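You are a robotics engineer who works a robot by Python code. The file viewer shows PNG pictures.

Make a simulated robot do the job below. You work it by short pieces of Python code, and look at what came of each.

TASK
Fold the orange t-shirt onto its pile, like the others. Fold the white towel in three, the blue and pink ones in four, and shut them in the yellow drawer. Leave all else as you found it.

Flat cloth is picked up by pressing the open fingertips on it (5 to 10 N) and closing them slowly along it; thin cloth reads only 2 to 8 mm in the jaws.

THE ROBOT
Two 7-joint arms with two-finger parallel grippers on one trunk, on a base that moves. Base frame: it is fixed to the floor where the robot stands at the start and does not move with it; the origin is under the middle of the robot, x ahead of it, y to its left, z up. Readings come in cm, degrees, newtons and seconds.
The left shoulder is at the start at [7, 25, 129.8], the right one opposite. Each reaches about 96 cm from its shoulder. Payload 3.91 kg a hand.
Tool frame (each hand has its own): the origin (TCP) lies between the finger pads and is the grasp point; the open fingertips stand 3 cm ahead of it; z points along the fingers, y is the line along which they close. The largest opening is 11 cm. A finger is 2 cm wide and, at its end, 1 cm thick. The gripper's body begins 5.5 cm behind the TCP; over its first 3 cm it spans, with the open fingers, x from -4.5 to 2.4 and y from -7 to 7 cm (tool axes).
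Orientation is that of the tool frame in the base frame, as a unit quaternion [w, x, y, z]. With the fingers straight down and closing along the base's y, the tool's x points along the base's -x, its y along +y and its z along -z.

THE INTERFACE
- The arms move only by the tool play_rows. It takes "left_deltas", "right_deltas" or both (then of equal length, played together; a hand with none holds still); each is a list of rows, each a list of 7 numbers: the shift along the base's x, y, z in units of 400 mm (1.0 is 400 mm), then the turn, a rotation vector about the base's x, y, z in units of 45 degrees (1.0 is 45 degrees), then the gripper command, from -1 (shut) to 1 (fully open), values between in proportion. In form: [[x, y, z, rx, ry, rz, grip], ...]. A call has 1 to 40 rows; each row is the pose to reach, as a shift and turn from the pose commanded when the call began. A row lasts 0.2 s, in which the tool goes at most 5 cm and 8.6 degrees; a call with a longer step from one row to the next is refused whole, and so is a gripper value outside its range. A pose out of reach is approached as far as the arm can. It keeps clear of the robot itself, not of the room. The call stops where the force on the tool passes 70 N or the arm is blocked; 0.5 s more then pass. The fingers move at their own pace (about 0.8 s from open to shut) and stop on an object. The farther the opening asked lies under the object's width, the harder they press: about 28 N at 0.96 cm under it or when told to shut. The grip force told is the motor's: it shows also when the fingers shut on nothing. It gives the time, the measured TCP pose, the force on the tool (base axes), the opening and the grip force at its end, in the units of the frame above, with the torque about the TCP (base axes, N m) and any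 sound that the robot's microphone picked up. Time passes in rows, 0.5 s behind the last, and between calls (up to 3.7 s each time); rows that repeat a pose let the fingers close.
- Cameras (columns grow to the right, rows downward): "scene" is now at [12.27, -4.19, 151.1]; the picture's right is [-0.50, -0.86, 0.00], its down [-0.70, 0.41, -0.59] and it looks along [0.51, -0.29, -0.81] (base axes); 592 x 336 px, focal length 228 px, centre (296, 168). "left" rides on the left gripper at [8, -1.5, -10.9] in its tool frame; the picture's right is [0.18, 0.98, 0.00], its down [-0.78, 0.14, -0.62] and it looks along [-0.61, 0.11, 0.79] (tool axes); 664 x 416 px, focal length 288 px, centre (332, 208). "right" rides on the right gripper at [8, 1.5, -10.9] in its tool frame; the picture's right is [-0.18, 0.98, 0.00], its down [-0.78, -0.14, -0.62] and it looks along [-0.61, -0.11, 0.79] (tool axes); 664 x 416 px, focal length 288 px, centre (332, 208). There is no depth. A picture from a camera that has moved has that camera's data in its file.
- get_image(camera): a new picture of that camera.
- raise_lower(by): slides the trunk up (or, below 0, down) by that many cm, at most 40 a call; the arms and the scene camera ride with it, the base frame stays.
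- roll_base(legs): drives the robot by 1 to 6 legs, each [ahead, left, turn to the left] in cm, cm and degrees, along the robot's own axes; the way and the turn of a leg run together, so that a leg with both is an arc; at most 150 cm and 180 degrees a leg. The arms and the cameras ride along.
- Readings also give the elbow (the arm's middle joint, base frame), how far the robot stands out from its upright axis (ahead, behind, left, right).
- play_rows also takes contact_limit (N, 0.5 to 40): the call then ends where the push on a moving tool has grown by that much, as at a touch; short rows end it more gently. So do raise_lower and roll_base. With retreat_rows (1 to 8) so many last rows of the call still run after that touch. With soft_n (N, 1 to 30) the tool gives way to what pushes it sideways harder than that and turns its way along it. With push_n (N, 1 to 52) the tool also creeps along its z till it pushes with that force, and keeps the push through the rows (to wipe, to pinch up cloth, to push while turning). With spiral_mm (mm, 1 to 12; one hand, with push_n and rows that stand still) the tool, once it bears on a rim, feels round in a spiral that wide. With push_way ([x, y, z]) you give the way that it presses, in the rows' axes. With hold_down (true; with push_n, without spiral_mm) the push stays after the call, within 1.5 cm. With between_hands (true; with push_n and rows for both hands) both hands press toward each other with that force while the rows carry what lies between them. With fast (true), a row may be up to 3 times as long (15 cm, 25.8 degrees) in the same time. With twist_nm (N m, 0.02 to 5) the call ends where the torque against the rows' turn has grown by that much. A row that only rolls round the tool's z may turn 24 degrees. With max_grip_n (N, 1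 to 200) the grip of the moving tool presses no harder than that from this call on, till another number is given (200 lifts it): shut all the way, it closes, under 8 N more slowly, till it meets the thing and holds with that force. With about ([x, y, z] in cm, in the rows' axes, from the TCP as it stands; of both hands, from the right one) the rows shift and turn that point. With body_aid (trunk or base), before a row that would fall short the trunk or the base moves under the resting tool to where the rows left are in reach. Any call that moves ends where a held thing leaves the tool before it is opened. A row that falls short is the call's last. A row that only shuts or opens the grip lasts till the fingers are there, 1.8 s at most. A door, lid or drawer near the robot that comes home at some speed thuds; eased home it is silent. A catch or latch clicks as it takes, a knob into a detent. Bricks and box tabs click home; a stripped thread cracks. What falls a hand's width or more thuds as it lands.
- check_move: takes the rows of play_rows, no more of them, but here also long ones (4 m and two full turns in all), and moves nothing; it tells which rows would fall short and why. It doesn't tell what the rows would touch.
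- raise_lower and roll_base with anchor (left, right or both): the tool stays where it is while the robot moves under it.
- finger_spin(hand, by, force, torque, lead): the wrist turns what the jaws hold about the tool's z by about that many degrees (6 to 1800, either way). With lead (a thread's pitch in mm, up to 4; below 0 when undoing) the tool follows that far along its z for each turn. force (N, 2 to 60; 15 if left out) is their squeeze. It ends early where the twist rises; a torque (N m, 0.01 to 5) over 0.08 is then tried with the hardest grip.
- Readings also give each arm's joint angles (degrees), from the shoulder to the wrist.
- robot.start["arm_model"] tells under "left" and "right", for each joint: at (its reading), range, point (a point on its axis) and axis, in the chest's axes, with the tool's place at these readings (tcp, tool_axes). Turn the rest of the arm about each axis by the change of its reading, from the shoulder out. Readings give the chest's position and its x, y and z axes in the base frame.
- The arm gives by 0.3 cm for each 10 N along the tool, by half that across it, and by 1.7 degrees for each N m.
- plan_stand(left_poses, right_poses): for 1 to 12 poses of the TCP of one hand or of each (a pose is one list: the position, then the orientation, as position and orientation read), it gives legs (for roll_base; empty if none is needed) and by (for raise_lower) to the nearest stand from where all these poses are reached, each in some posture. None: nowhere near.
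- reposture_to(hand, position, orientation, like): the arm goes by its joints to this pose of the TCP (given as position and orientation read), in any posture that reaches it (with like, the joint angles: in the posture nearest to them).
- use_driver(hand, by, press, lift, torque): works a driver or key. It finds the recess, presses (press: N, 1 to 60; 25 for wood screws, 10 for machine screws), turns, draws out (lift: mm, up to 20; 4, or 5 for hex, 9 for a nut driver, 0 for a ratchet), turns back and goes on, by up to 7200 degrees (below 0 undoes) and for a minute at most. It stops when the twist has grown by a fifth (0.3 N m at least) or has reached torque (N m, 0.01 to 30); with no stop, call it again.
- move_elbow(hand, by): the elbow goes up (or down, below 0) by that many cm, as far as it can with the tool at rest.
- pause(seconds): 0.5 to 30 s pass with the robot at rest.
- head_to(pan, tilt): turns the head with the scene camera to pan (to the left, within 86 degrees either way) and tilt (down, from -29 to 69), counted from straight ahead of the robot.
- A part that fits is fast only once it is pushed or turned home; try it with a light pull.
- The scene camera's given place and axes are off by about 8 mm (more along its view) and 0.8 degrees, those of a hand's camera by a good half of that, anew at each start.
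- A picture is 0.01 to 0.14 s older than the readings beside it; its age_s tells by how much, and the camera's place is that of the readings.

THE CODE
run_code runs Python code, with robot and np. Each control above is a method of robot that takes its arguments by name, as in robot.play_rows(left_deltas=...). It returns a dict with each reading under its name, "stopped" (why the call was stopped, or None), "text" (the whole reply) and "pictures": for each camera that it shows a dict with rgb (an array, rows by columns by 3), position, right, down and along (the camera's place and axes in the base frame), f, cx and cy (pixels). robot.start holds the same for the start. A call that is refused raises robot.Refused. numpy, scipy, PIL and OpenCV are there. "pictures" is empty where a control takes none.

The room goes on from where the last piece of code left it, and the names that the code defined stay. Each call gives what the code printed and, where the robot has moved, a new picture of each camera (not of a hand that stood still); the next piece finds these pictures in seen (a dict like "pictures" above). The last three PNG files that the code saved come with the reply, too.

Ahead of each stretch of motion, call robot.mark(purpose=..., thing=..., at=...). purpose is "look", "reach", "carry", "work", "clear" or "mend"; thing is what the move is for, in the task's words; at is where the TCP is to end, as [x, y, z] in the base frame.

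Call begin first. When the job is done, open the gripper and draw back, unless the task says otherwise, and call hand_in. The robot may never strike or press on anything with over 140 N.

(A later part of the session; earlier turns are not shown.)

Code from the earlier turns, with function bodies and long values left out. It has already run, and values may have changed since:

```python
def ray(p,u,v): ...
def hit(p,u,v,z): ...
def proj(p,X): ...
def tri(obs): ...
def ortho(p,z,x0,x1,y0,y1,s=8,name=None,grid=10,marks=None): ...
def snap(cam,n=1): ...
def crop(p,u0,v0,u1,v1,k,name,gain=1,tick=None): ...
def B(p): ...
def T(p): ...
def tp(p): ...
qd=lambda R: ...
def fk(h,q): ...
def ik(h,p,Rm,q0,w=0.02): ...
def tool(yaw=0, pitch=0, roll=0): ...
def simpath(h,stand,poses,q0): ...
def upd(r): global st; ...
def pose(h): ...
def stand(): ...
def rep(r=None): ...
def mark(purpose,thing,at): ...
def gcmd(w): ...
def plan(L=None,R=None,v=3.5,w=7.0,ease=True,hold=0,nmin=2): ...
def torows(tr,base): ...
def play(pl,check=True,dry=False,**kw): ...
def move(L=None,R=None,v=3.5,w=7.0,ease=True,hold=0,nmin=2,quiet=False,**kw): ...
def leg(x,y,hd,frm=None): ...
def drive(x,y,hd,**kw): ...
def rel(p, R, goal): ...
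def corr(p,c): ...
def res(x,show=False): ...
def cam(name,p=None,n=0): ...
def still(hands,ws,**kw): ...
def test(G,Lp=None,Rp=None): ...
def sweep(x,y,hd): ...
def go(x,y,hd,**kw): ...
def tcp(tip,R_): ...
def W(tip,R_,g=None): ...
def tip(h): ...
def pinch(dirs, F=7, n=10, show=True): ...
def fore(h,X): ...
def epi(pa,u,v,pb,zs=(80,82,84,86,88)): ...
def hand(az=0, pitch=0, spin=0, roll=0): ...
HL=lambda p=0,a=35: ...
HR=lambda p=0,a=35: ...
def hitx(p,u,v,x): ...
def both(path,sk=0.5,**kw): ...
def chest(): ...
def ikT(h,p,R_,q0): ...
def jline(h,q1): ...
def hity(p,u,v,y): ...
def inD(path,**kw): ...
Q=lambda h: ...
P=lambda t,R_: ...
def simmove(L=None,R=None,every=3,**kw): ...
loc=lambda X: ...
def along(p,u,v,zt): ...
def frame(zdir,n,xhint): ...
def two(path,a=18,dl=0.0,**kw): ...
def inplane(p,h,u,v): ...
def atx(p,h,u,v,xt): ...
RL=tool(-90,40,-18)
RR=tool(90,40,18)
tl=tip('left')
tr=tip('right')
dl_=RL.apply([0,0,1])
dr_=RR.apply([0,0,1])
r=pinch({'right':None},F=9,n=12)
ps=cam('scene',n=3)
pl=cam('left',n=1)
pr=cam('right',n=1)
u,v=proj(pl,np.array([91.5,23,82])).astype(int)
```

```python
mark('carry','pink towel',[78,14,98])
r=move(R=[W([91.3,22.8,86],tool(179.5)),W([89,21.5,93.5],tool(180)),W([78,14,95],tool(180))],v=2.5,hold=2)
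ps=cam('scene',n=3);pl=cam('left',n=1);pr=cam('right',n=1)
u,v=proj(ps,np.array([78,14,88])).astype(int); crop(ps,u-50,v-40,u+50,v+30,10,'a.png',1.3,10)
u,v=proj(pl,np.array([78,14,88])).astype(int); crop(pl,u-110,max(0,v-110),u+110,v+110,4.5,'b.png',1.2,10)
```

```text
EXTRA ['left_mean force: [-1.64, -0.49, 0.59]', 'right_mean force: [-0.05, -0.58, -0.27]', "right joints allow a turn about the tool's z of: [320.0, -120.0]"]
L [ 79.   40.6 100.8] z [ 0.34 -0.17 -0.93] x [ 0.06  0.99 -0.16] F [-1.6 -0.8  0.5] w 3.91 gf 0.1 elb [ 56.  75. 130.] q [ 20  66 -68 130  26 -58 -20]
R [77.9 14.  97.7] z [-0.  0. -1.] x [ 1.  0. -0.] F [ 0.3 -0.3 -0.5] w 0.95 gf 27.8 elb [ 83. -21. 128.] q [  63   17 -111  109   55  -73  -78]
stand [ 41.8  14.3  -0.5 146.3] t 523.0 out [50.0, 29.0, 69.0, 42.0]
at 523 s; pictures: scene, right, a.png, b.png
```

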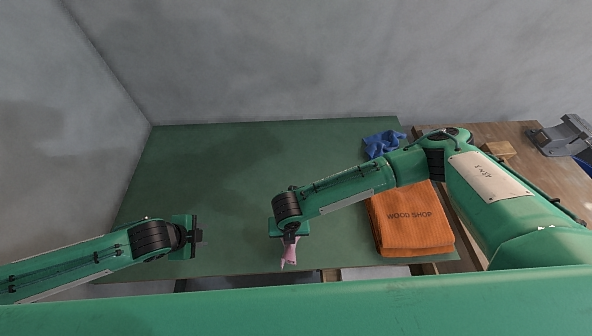

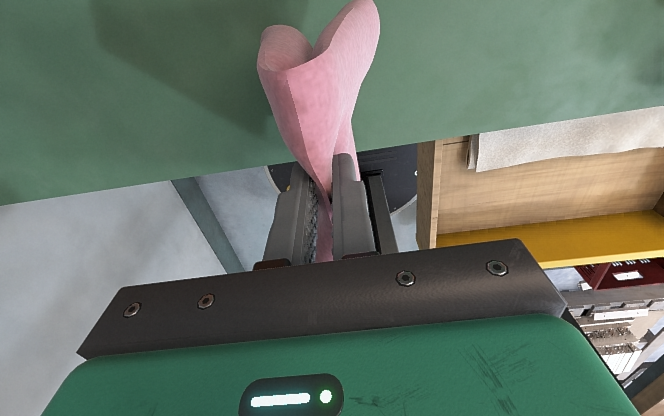

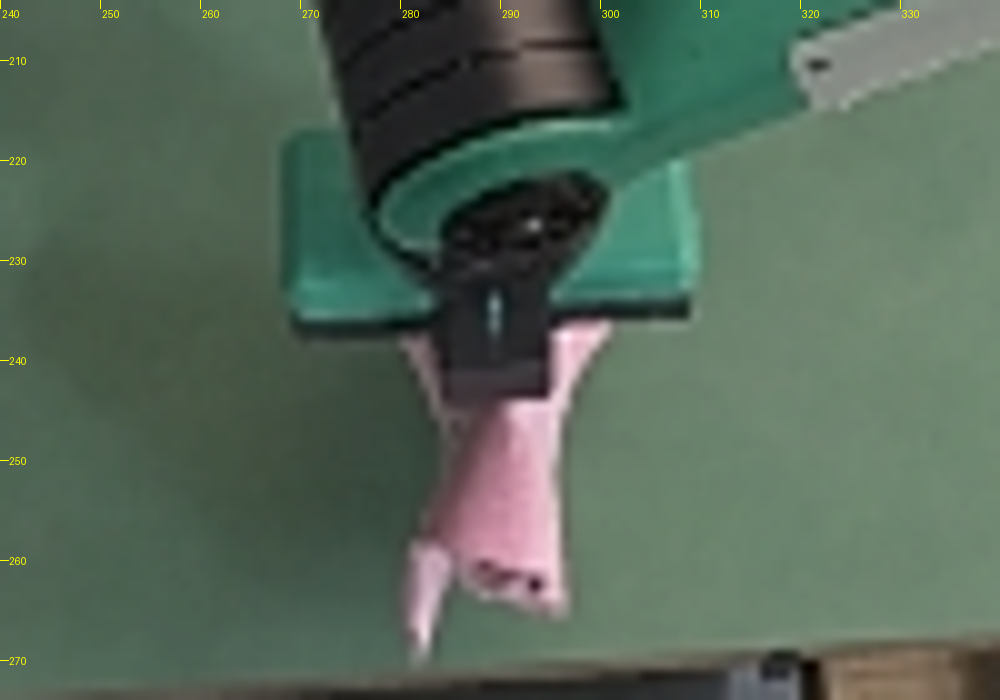

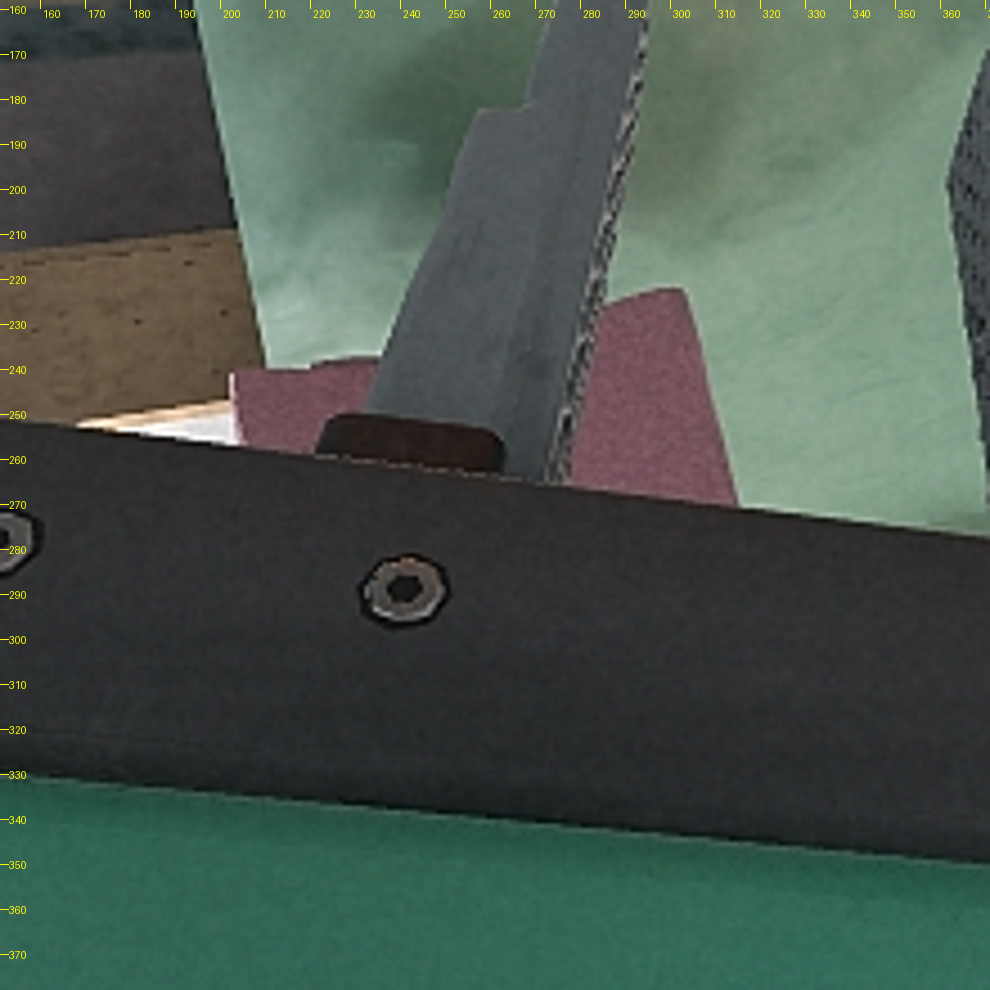

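```python
for z in (83.5,84.5): print(hit(pr,280,27,z).round(1),hit(pr,365,0,z).round(1),hit(pr,310,55,z).round(1))
print(tri([(pl,302,222),(pr,280,27)]), tri([(pl,202,241),(ps,282,270)]))
TD=lambda r: tool(180,0,r)
print('left slot, drag -y')
simmove(R=[W([66,6,92],TD(0)),W([52,-3,82],TD(0)),W([52,-4,77],TD(5)),W([52,-10,73],TD(22)),W([52,-15.5,69.5],TD(40))])
print('right slot, drag +y')
simmove(R=[W([66,0,92],TD(0)),W([52,-33,82],TD(0)),W([52,-33,77],TD(-5)),W([52,-28,73],TD(-22)),W([52,-23,69.5],TD(-40))])
```

```text
[84.  16.3 83.5] [84.5 10.  83.5] [81.8 14.5 83.5]
[84.1 16.1 84.5] [84.5 10.1 84.5] [82.  14.4 84.5]
(array([84.33548762, 16.49758336, 82.91605976]), [array([-2.5,  0.9]), array([-3. , -5.5])]) (array([70.86585586, 17.38260933, 84.32356832]), [array([-0.8, -0.1]), array([ 0.1, -0.3])])
left slot, drag -y
right 0 [77. 13. 98.] err 0.0 [  63.   18. -111.  109.   55.  -73.  -79.] elb [ 82. -21. 129.]
right 3 [70.  8. 96.] err 0.0 [  59.   24. -117.  119.   44.  -74.  -71.] elb [ 80. -25. 127.]
right 6 [61.  3. 93.] err 0.0 [  52.   29. -125.  125.   29.  -75.  -65.] elb [ 75. -29. 124.]
right 9 [53. -2. 88.] err 0.0 [  42.   33. -132.  122.   14.  -72.  -60.] elb [ 70. -32. 120.]
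right 12 [52. -5. 79.] err 0.0 [  37.   37. -134.  108.    3.  -53.  -58.] elb [ 67. -33. 119.]
right 15 [ 52. -13.  75.] err 0.0 [  22.   53. -115.   93.  -28.  -12.  -50.] elb [ 57. -42. 122.]
right 18 [ 52. -17.  72.] err 0.0 [  34.   43. -145.   76. -111.  -31.   49.] elb [ 64. -37. 121.]
right slot, drag +y
right 0 [77. 13. 98.] err 0.0 [  63.   18. -111.  109.   55.  -73.  -79.] elb [ 82. -21. 129.]
right 3 [71.  7. 96.] err 0.0 [  60.   27. -117.  120.   45.  -73.  -74.] elb [ 79. -27. 128.]
right 6 [65. -2. 95.] err 0.0 [  57.   38. -124.  127.   33.  -70.  -72.] elb [ 75. -34. 128.]
right 9 [ 60. -13.  93.] err 0.0 [  55.   56. -133.  129.   19.  -60.  -76.] elb [ 67. -43. 132.]
right 12 [ 55. -24.  91.] err 0.0 [  55.   72. -140.  124.    8.  -44.  -83.] elb [ 58. -48. 137.]
right 15 [ 52. -32.  87.] err 0.0 [  51.   77. -141.  113.    1.  -31.  -81.] elb [ 55. -49. 139.]
right 18 [ 52. -33.  80.] err 0.0 [  40.   64. -136.  101.   -2.  -36.  -71.] elb [ 59. -46. 131.]
right 21 [ 52. -25.  75.] err 0.0 [  33.   44. -133.   95.   14.  -66.  -69.] elb [ 63. -37. 121.]
right 24 [ 52. -21.  72.] err 0.0 [  28.   31. -130.   83.   24.  -80.  -71.] elb [ 63. -30. 115.]
at 523 s; pictures: none, as the robot has not moved
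```

```python
print(hit(pr,437,238,66.5).round(1),hit(pr,660,209,66.5).round(1),hit(pr,480,170,67.5).round(1),hit(pr,660,136,67.5).round(1))
mark('carry','pink towel',[52.8,-32,85])
r=move(R=[W([64,-1,93],TD(0)),W([54,-22,89.5],TD(0)),W([52.8,-31.5,84],TD(0))],v=3.5,hold=2)
pr=cam('right',n=2)
ortho(pr,66.6,38,72,-48,-8,22,'a.png',grid=2)
```

```text
[42.4 -1.3 66.5] [ 42.6 -41.3  66.5] [57.9 -7.2 67.5] [ 59.1 -32.9  67.5]
EXTRA ['left_mean force: [-1.59, -0.44, 0.31]', 'right_mean force: [0.19, -0.16, -0.31]', "right joints allow a turn about the tool's z of: [280.0, -90.0]"]
L [ 79.   40.4 100.8] z [ 0.34 -0.17 -0.93] x [ 0.06  0.99 -0.16] F [-1.6 -0.6  0.3] w 3.91 gf 0.0 elb [ 57.  75. 130.] q [ 22  66 -69 130  26 -58 -19]
R [ 52.7 -31.5  87. ] z [ 0.  0. -1.] x [ 1. -0.  0.] F [ 0.3 -0.7  0.1] w 0.95 gf 28.3 elb [ 53. -50. 138.] q [  34   80 -122  114    4  -32  -88]
stand [ 41.8  14.3  -0.5 146.3] t 528.3 out [41.0, 29.0, 68.0, 72.0]
at 528 s; pictures: scene, right, a.png
```

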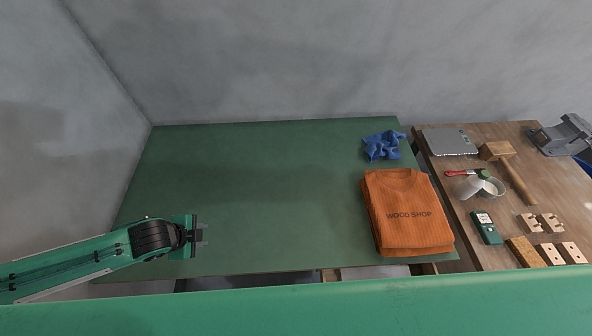

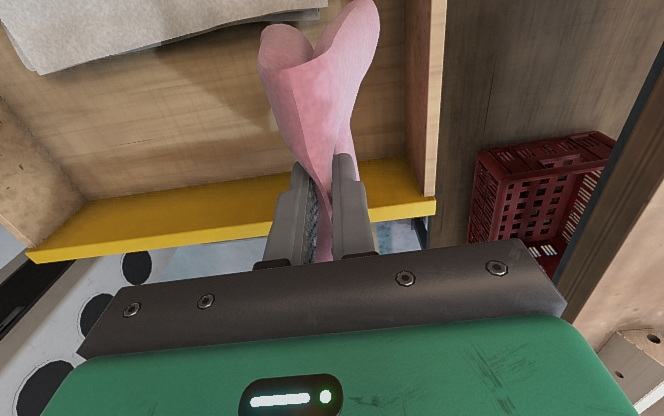

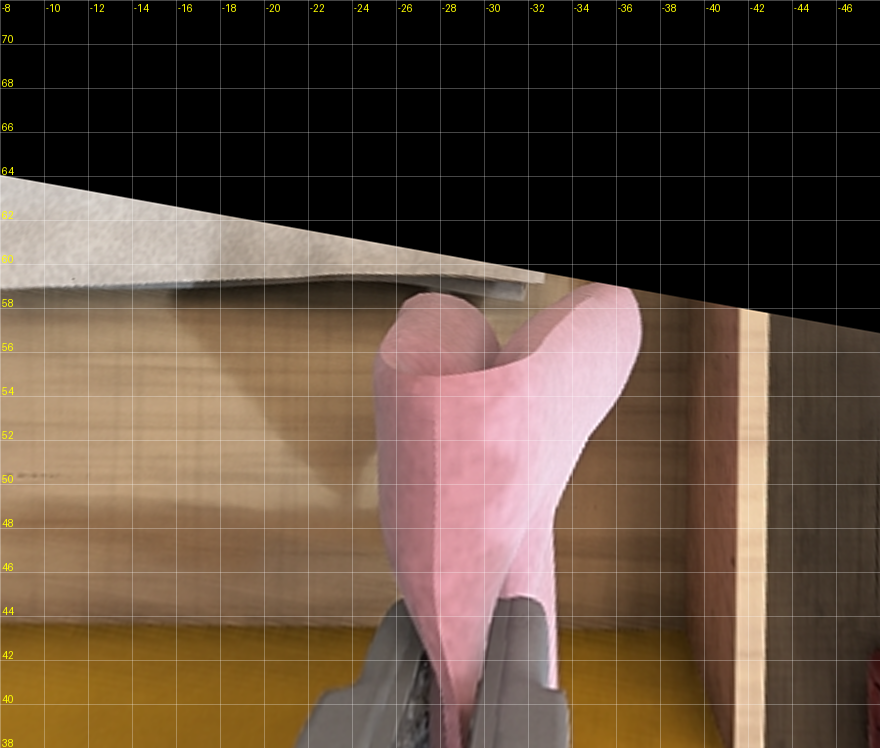

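```python
mark('carry','pink towel',[52.2,-19.5,72.5])
r=move(R=[W([52.2,-33,80.5],TD(0)),W([52.2,-32,78.2],TD(-4)),W([52.2,-29,77],TD(-12)),W([52.2,-25.3,73.8],TD(-27)),W([52.2,-21.3,70.5],TD(-42))],v=1.8,w=5,hold=1)
pr=cam('right',n=2)
crop(pr,220,0,520,260,3.8,'a.png',1.3,10)
ortho(pr,68,38,72,-48,-8,22,'b.png',grid=2)
```

```text
EXTRA ["right joints allow a turn about the tool's z of: [320.0, -110.0]"]
L [ 79.   40.5 100.8] z [ 0.34 -0.17 -0.93] x [ 0.06  0.99 -0.16] F [-1.5 -0.8  0.4] w 3.91 gf 0.0 elb [ 57.  75. 130.] q [ 22  66 -69 130  26 -58 -19]
R [ 52.2 -19.3  72.7] z [ 0.   -0.67 -0.74] x [ 1.    0.01 -0.  ] F [-0.3 -0.2 -0.1] w 0.92 gf 27.2 elb [ 60. -31. 114.] q [  20   33 -117   85   18  -88  -77]
stand [ 41.8  14.3  -0.5 146.3] t 532.6 out [41.0, 29.0, 68.0, 54.0]
at 533 s; pictures: scene, right, a.png, b.png
```

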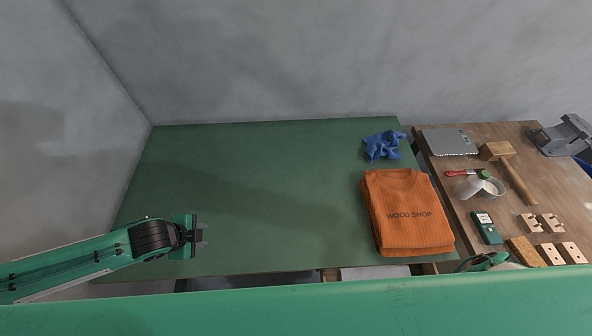

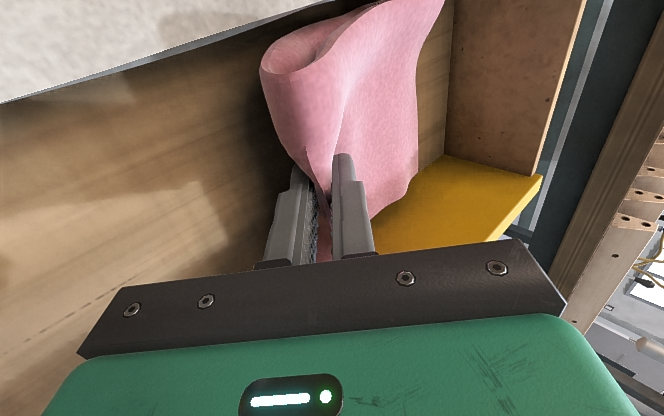

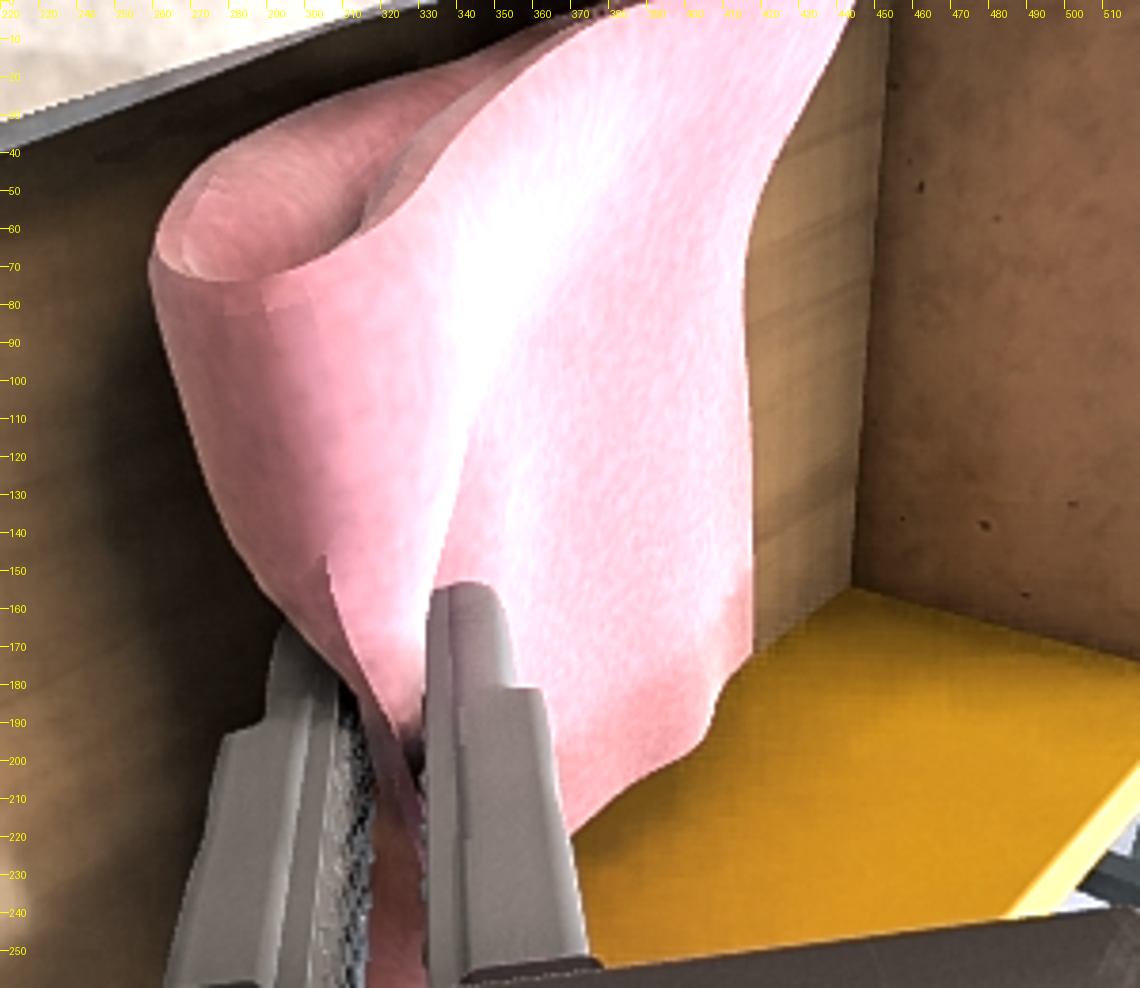

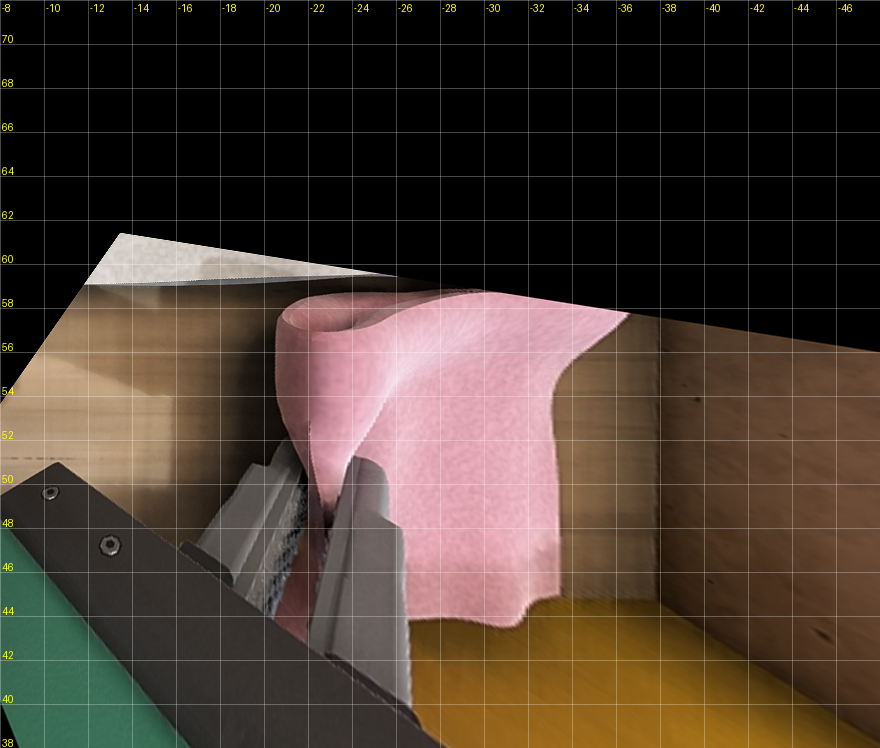

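```python
mark('clear','pink towel',[52,-16,86])
d_=TD(-42).apply([0,0,1]); t0=np.array([52.8,-20.3,70.2])
r=move(R=[W(t0,TD(-44)),W(t0+[0,0.3,0.3],TD(-44),3.2),W(t0+[0,4,2.8],TD(-42),3.2),W([51,-15,79],TD(-28),4),W([50,-17,85],TD(-15),5)],v=2.0)
pr=cam('right',n=2)
crop(pr,220,0,520,260,3.8,'a.png',1.3,10)
ortho(pr,68.5,38,72,-48,-8,22,'b.png',grid=2)
```

```text
EXTRA ["right joints allow a turn about the tool's z of: [360.0, -110.0]"]
L [ 79.   40.4 100.8] z [ 0.34 -0.17 -0.93] x [ 0.06  0.99 -0.16] F [-1.5 -0.5  0.4] w 3.91 gf 0.1 elb [ 57.  75. 130.] q [ 22  66 -69 130  26 -58 -19]
R [ 50.  -16.2  87.9] z [-0.   -0.26 -0.97] x [ 1. -0. -0.] F [-0.2  0.1 -0.1] w 5.03 gf 0.1 elb [ 59. -42. 124.] q [  27   55 -121  123    6  -79  -75]
stand [ 41.8  14.3  -0.5 146.3] t 535.6 out [41.0, 29.0, 68.0, 65.0]
at 536 s; pictures: scene, right, a.png, b.png
```

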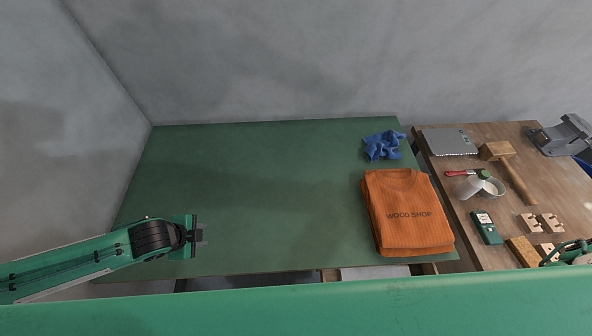

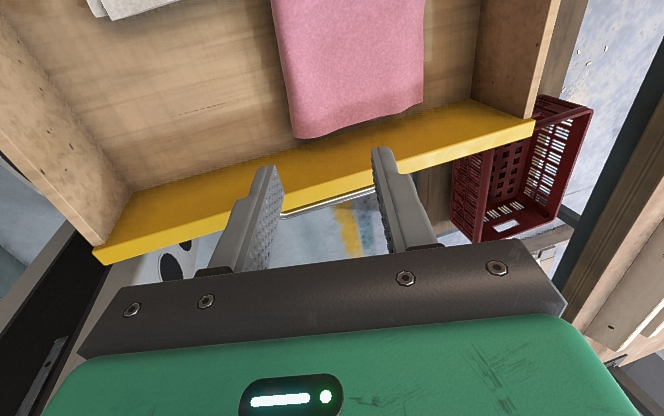

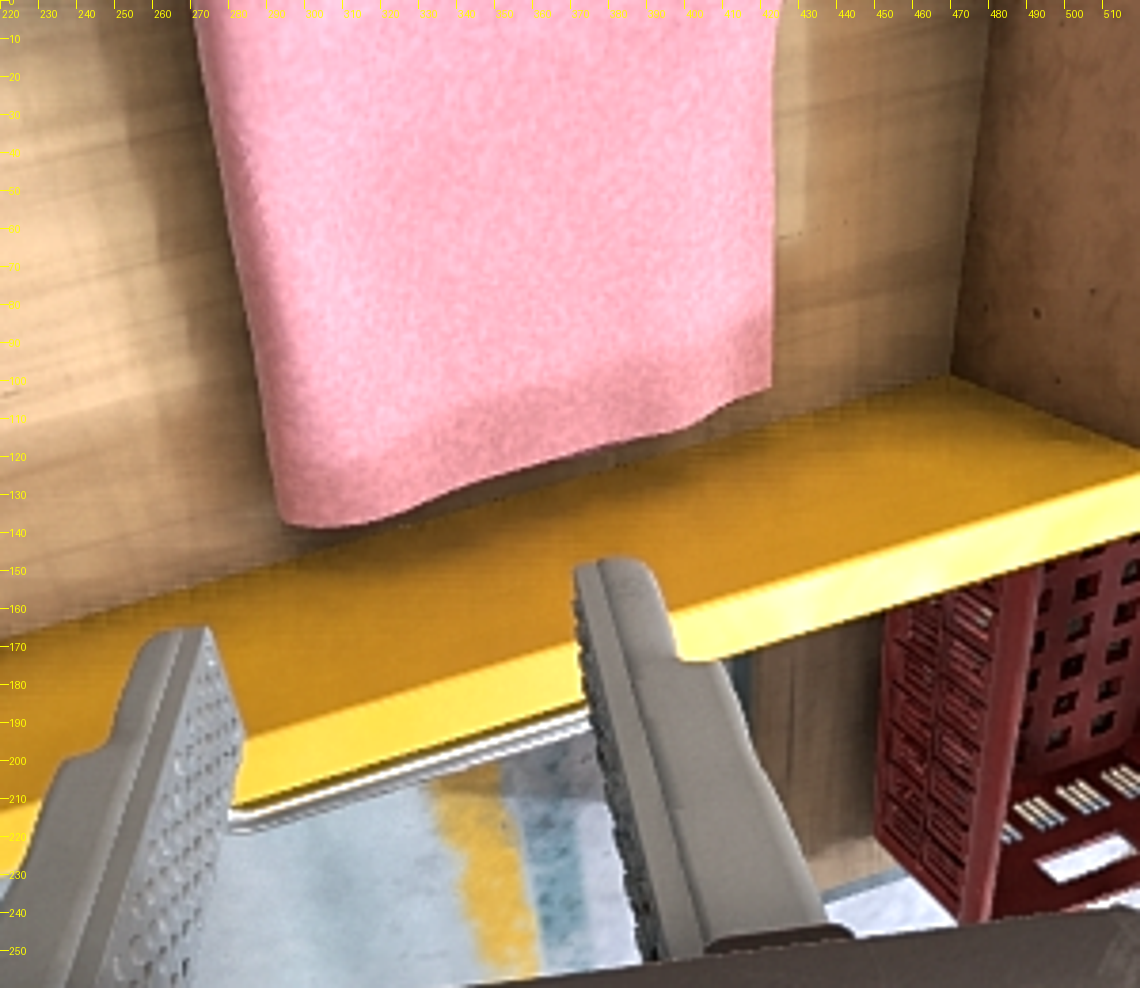

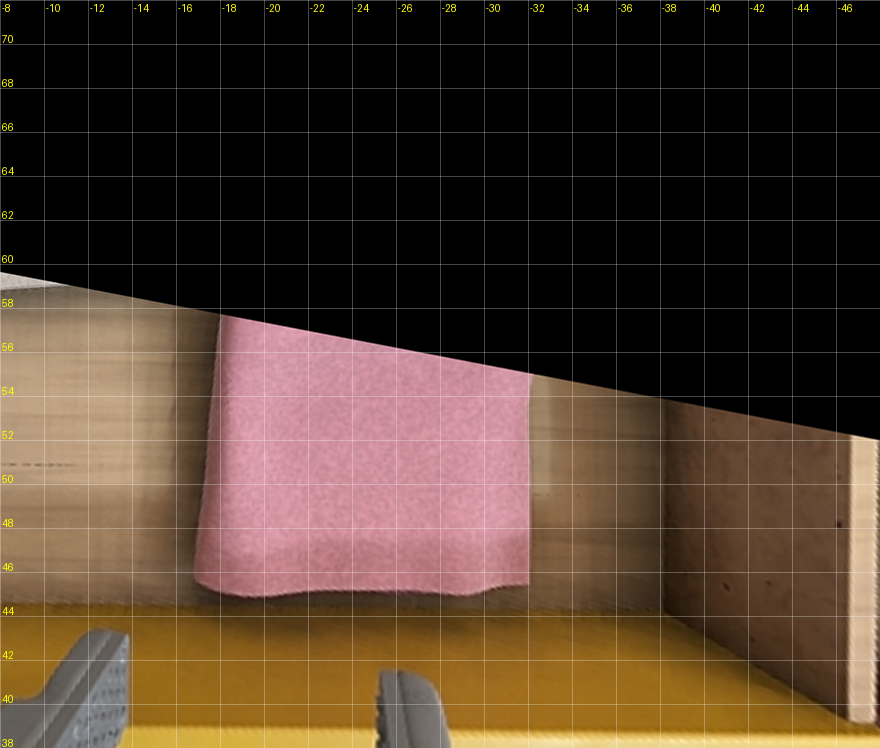

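```python
Rb_=hand(0,45,180)
path=[W([60,-18,96],tool(180,8,-5),5),W([85,-24,101],hand(0,28,180),5),W([109,-29,96],Rb_,5)]
simmove(R=path,every=4)
mark('reach','blue towel',tcp([109,-29,96],Rb_))
r=move(R=path[:1],v=3.5,ease=True,quiet=True) if False else None
r=move(R=path,v=4)
pr=cam('right',n=3);ps=cam('scene',n=4)
ortho(pr,82,108,140,-50,-18,28,'a.png',grid=2)
ortho(ps,82,108,140,-50,-18,28,'b.png',grid=2)
```

```text
right 0 [ 51. -16.  89.] err 0.0 [  29.   56. -120.  125.    6.  -78.  -76.] elb [ 59. -43. 125.]
right 4 [ 59. -18.  99.] err 0.0 [  40.   72. -117.  139.    8.  -70.  -86.] elb [ 56. -48. 135.]
right 8 [ 71. -21. 102.] err 0.0 [  51.   79. -110.  137.   16.  -60.  -96.] elb [ 55. -50. 140.]
right 12 [ 84. -24. 104.] err 0.0 [  59.   77. -105.  124.   23.  -47. -103.] elb [ 57. -49. 141.]
right 16 [ 97. -27. 102.] err 0.0 [  60.   68. -101.  104.   20.  -37. -103.] elb [ 63. -47. 138.]
right 20 [107. -29.  98.] err 0.0 [ 57.  57. -97.  84.  14. -26. -99.] elb [ 67. -43. 134.]
EXTRA ["right joints allow a turn about the tool's z of: [360.0, -120.0]"]
L [ 79.   40.4 100.8] z [ 0.34 -0.17 -0.93] x [ 0.06  0.99 -0.16] F [-1.6 -0.4  0.6] w 3.91 gf 0.1 elb [ 57.  75. 130.] q [ 21  66 -69 130  26 -58 -19]
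R [106.9 -29.   98.1] z [ 0.7   0.   -0.71] x [ 0.71 -0.    0.7 ] F [ 0.3 -0.9  0.1] w 5.03 gf 0.1 elb [ 68. -44. 134.] q [ 58  59 -98  86  13 -27 -98]
stand [ 41.8  14.3  -0.5 146.4] t 540.4 out [68.0, 29.0, 68.0, 66.0]
at 540 s; pictures: scene, right, a.png, b.png
```

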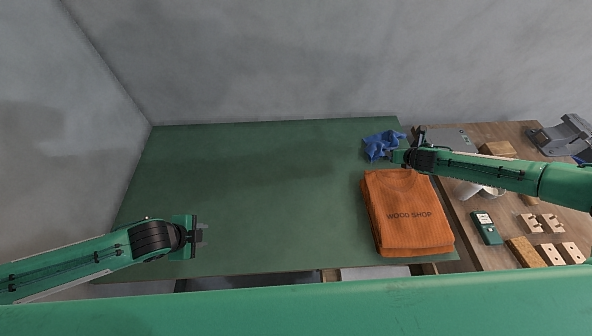

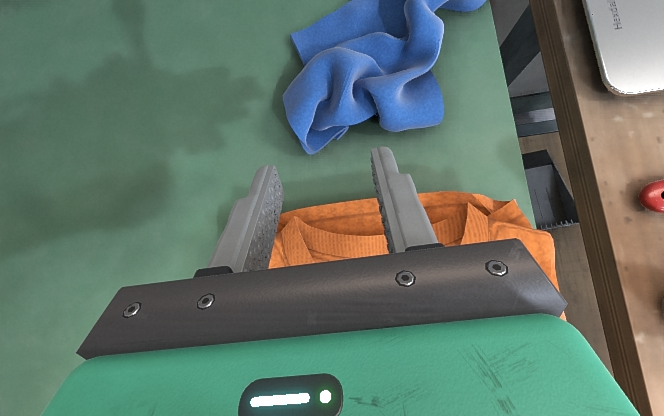

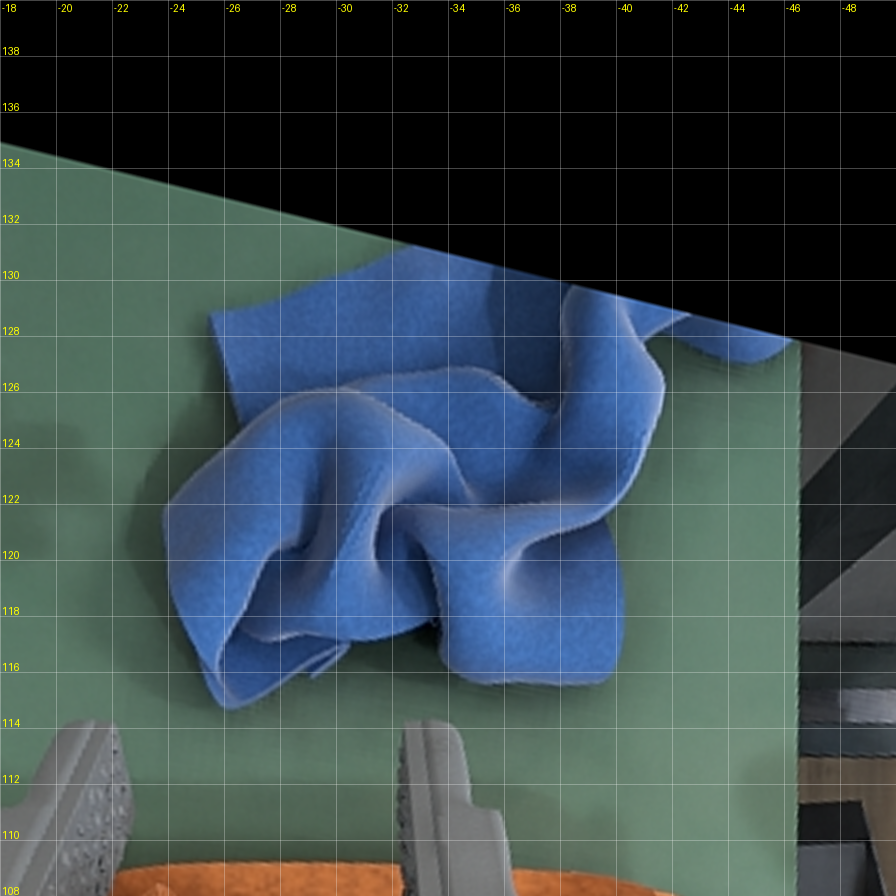

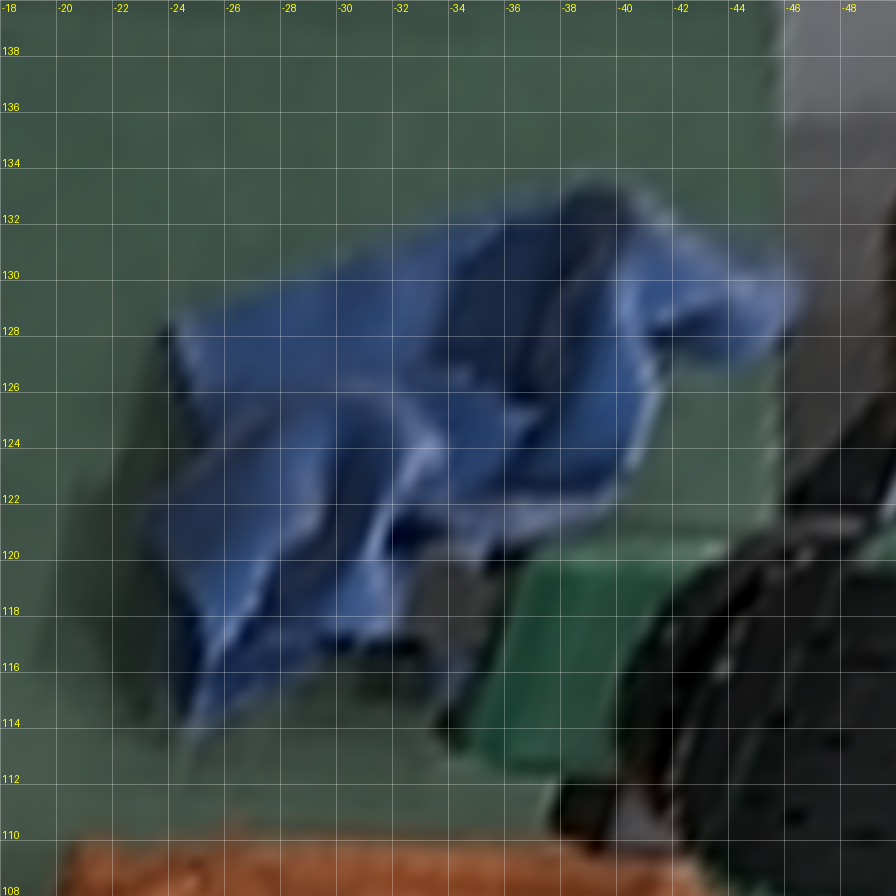

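```python
crop(pr,270,10,460,170,6,'a.png',1.4,10)
crop(ps,355,120,415,170,16,'b.png',1.5,5)
print(tri([(pr,311,154),(ps,372,161)]))
print(epi(pr,311,154,ps,zs=(80,81,82,83,84)))
```

```text
(array([115.28002432, -25.88268665,  80.97560817]), [array([-1.2, -1.6]), array([0.3, 0.4])])
[(80, array([115.4, -25.8,  80. ]), array([372., 162.])), (81, array([115.1, -26. ,  81. ]), array([373., 162.])), (82, array([114.7, -26.2,  82. ]), array([374., 161.])), (83, array([114.4, -26.3,  83. ]), array([375., 160.])), (84, array([114.1, -26.5,  84. ]), array([376., 160.]))]
at 540 s; pictures: a.png, b.png
```

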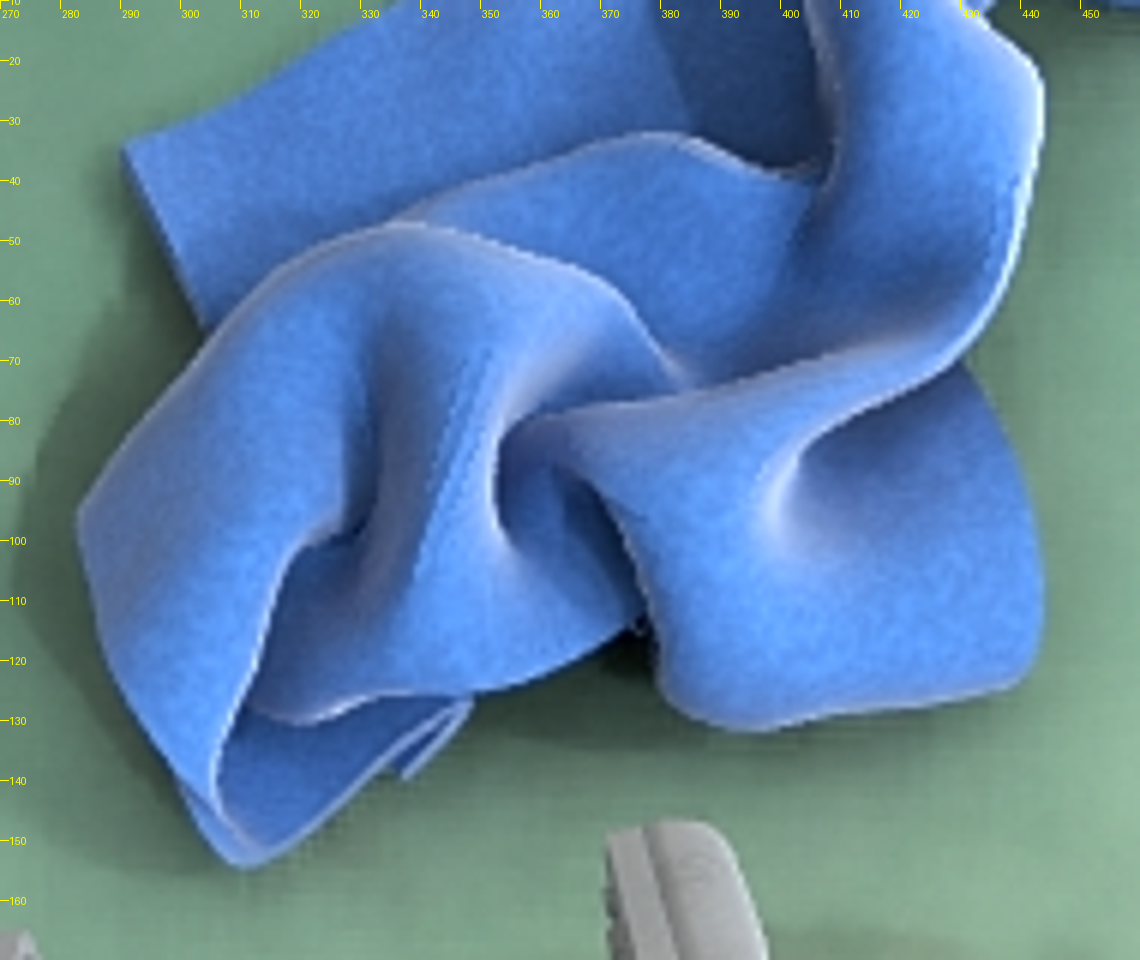

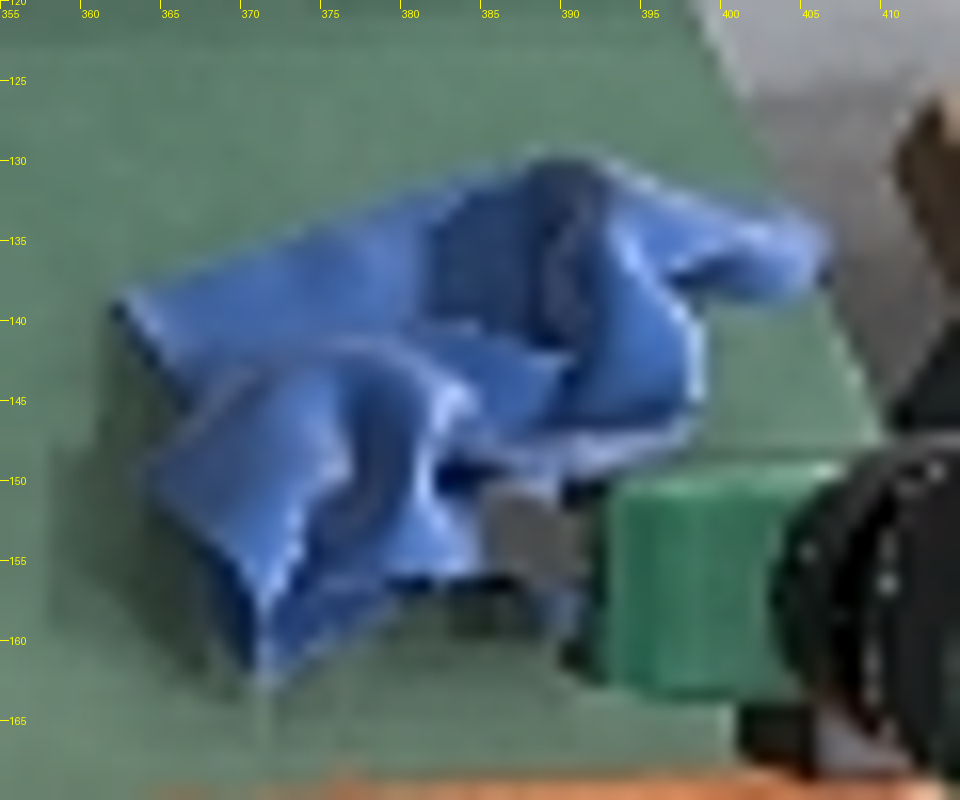

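```python
Rb_=hand(0,42,180)
mark('reach','blue towel',tcp([117.2,-26,81],Rb_))
r=move(R=[W([113.8,-26.2,86],Rb_,5.4),W([117.2,-26,81.0],Rb_,5.4)],v=3,contact_limit=None) if False else move(R=[W([114.2,-26.2,85.5],Rb_,5.4),W([117.2,-26,81.1],Rb_,5.4)],v=2.8)
p1=cam('right',n=1); crop(p1,200,20,460,260,4,'a.png',1.3,10)
r=still(['right'],[4,2.8,1.6,0.6,0,0]); rep(r)
p2=cam('right',n=1); crop(p2,200,20,460,260,4,'b.png',1.3,10)
```

```text
EXTRA ["right joints allow a turn about the tool's z of: [360.0, -170.0]"]
L [ 79.   40.5 100.8] z [ 0.34 -0.17 -0.93] x [ 0.06  0.99 -0.16] F [-1.5 -0.6  0.2] w 3.91 gf 0.0 elb [ 57.  75. 130.] q [ 21  66 -69 130  26 -58 -19]
R [115.2 -25.9  83.3] z [ 0.67 -0.   -0.74] x [0.74 0.   0.67] F [ 0.3 -0.6  0.3] w 5.34 gf 0.1 elb [ 76. -29. 124.] q [  52   30 -102   40   18   -8  -97]
stand [ 41.8  14.3  -0.5 146.4] t 542.7 out [76.0, 29.0, 68.0, 51.0]
EXTRA ['left_mean force: [-1.47, -0.42, 0.38]', 'right_mean force: [0.1, -0.81, 0.06]', "right joints allow a turn about the tool's z of: [360.0, -170.0]"]
L [ 79.   40.5 100.8] z [ 0.34 -0.17 -0.93] x [ 0.06  0.99 -0.16] F [-1.5 -0.7  0.5] w 3.91 gf 0.0 elb [ 57.  75. 130.] q [ 21  66 -69 130  26 -58 -19]
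R [115.2 -26.   83.3] z [ 0.68 -0.   -0.74] x [0.74 0.   0.68] F [ 0.2 -0.9  0. ] w 0.31 gf 28.0 elb [ 76. -29. 124.] q [  52   30 -102   39   17   -8  -97]
stand [ 41.8  14.3  -0.5 146.4] t 550.2 out [76.0, 29.0, 68.0, 51.0]
at 550 s; pictures: scene, right, a.png, b.png
```

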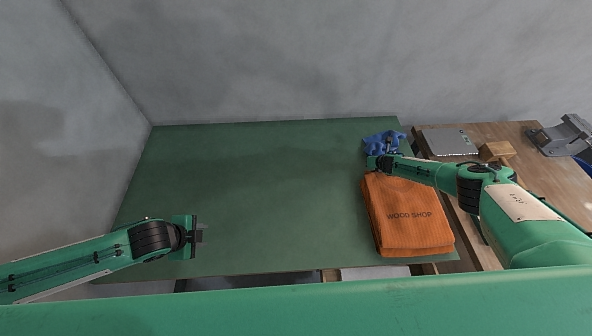

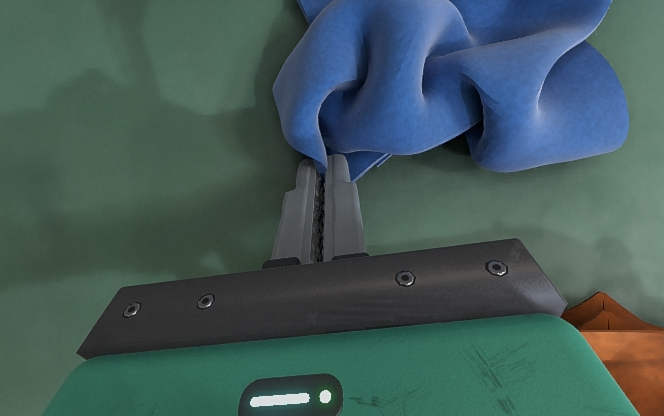

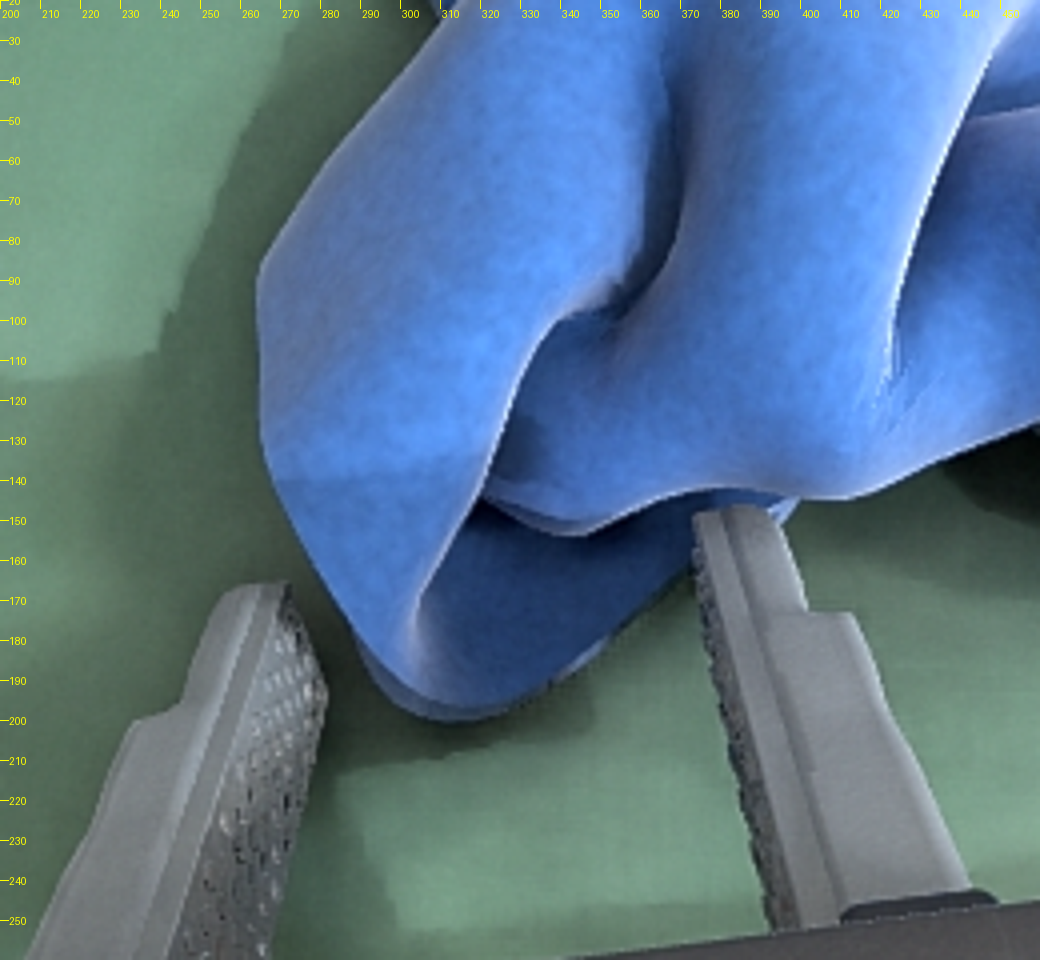

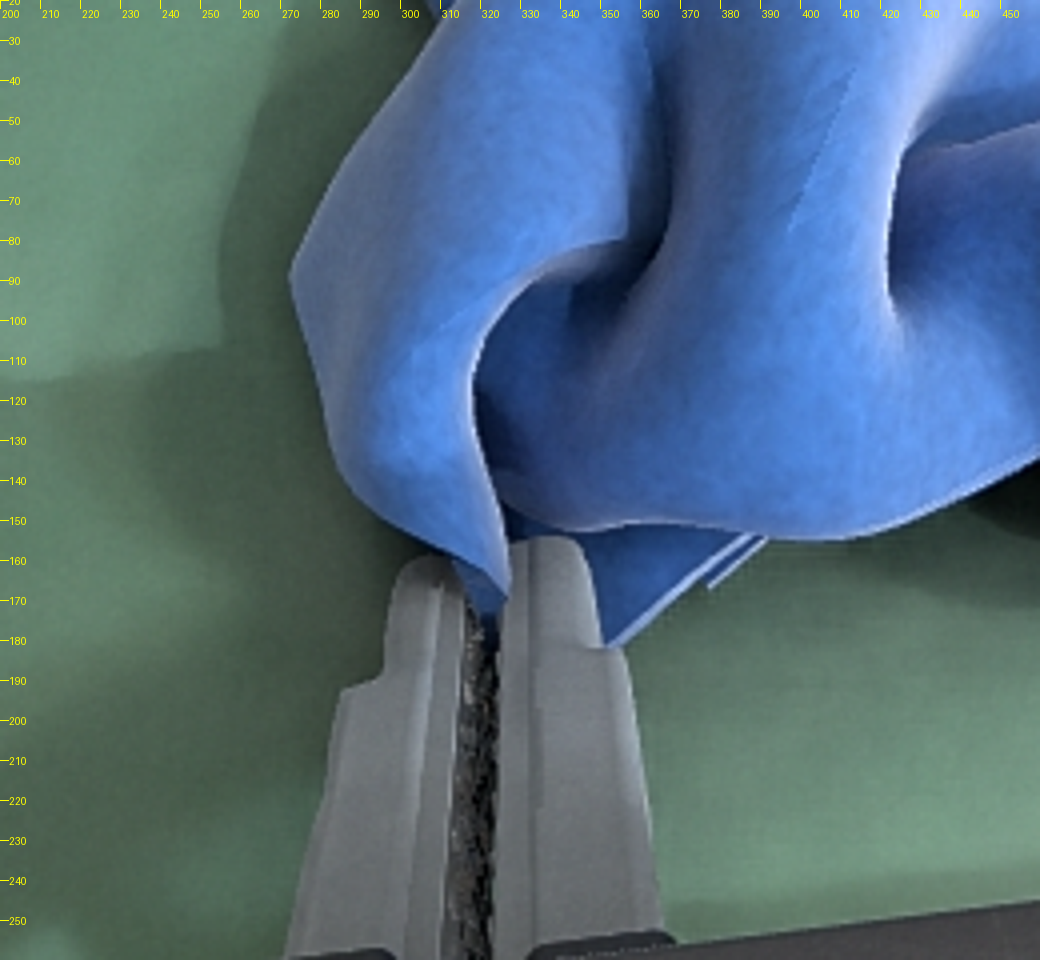

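```python
Lw=hand(-92,85,0)
pR=[W([116.5,-24.5,91],hand(0,42,180)),W([114,-14,108],hand(5,42,175)),W([104,0,124],hand(10,35,165)),W([91,10,130],hand(12,25,150))]
pL=[None,W([82,38,100],tool(-90,10,-25),4.5),W([85,36,105],hand(-90,60,0),4.5),W([86,35,107],Lw,4.5)]
simmove(L=pL,R=pR,every=5)
mark('carry','blue towel',[90,10,133])
r=move(L=pL,R=pR,v=3.2,hold=3)
```

```text
left 0 [ 79.  40. 101.] err 0.0 [ 22.  66. -69. 129.  27. -57. -20.] elb [ 56.  75. 130.]
left 5 [ 79.  40. 101.] err 0.0 [ 24.  67. -69. 127.  37. -52. -25.] elb [ 57.  75. 131.]
left 10 [ 82.  39. 103.] err 0.0 [ 29.  68. -67. 120.  70. -43. -47.] elb [ 58.  76. 132.]
left 15 [ 85.  39. 106.] err 0.0 [ 23.  66. -56. 108. 119. -45. -86.] elb [ 57.  75. 131.]
left 20 [ 86.  38. 107.] err 0.0 [  15.   58.  -46.   95.  144.  -60. -109.] elb [ 56.  72. 125.]
left 22 [ 86.  38. 107.] err 0.0 [  14.   56.  -44.   92.  148.  -64. -111.] elb [ 56.  71. 124.]
right 0 [115. -26.  84.] err 0.0 [  54.   29. -107.   38.   21.   -7.  -97.] elb [ 77. -29. 125.]
right 5 [114. -22.  99.] err 0.0 [  70.   44. -111.   75.   29.  -27. -101.] elb [ 76. -38. 136.]
right 10 [111. -12. 113.] err 0.0 [  83.   47. -110.   97.   39.  -44. -102.] elb [ 76. -39. 142.]
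right 15 [104.  -2. 125.] err 0.0 [  94.   44. -104.  114.   53.  -63.  -94.] elb [ 78. -37. 148.]
right 20 [ 93.   8. 132.] err 0.0 [100.  32. -96. 124.  69. -80. -70.] elb [ 82. -31. 152.]
right 22 [ 90.  10. 133.] err 0.0 [100.  29. -95. 126.  73. -83. -64.] elb [ 83. -29. 153.]
EXTRA ['left_mean force: [0.96, 1.08, -0.14]', 'right_mean force: [0.4, -0.45, -0.36]', "left joints allow a turn about the tool's z of: [80.0, -290.0]", "right joints allow a turn about the tool's z of: [250.0, -110.0]"]
L [ 86.   38.  107.2] z [-0.03 -1.   -0.09] x [ 0.    0.09 -1.  ] F [0.5 1.1 0. ] w 4.32 gf 0.0 elb [ 56.  72. 124.] q [  14   57  -46   94  149  -62 -113]
R [ 89.7   9.7 132.8] z [ 0.41  0.09 -0.91] x [ 0.87 -0.32  0.36] F [ 0.5 -0.2 -1. ] w 0.31 gf 27.6 elb [ 84. -29. 152.] q [ 99  30 -92 128  72 -85 -63]
stand [ 41.8  14.3  -0.5 146.3] t 556.7 out [52.0, 29.0, 66.0, 50.0]
at 557 s; pictures: scene, right, left
```

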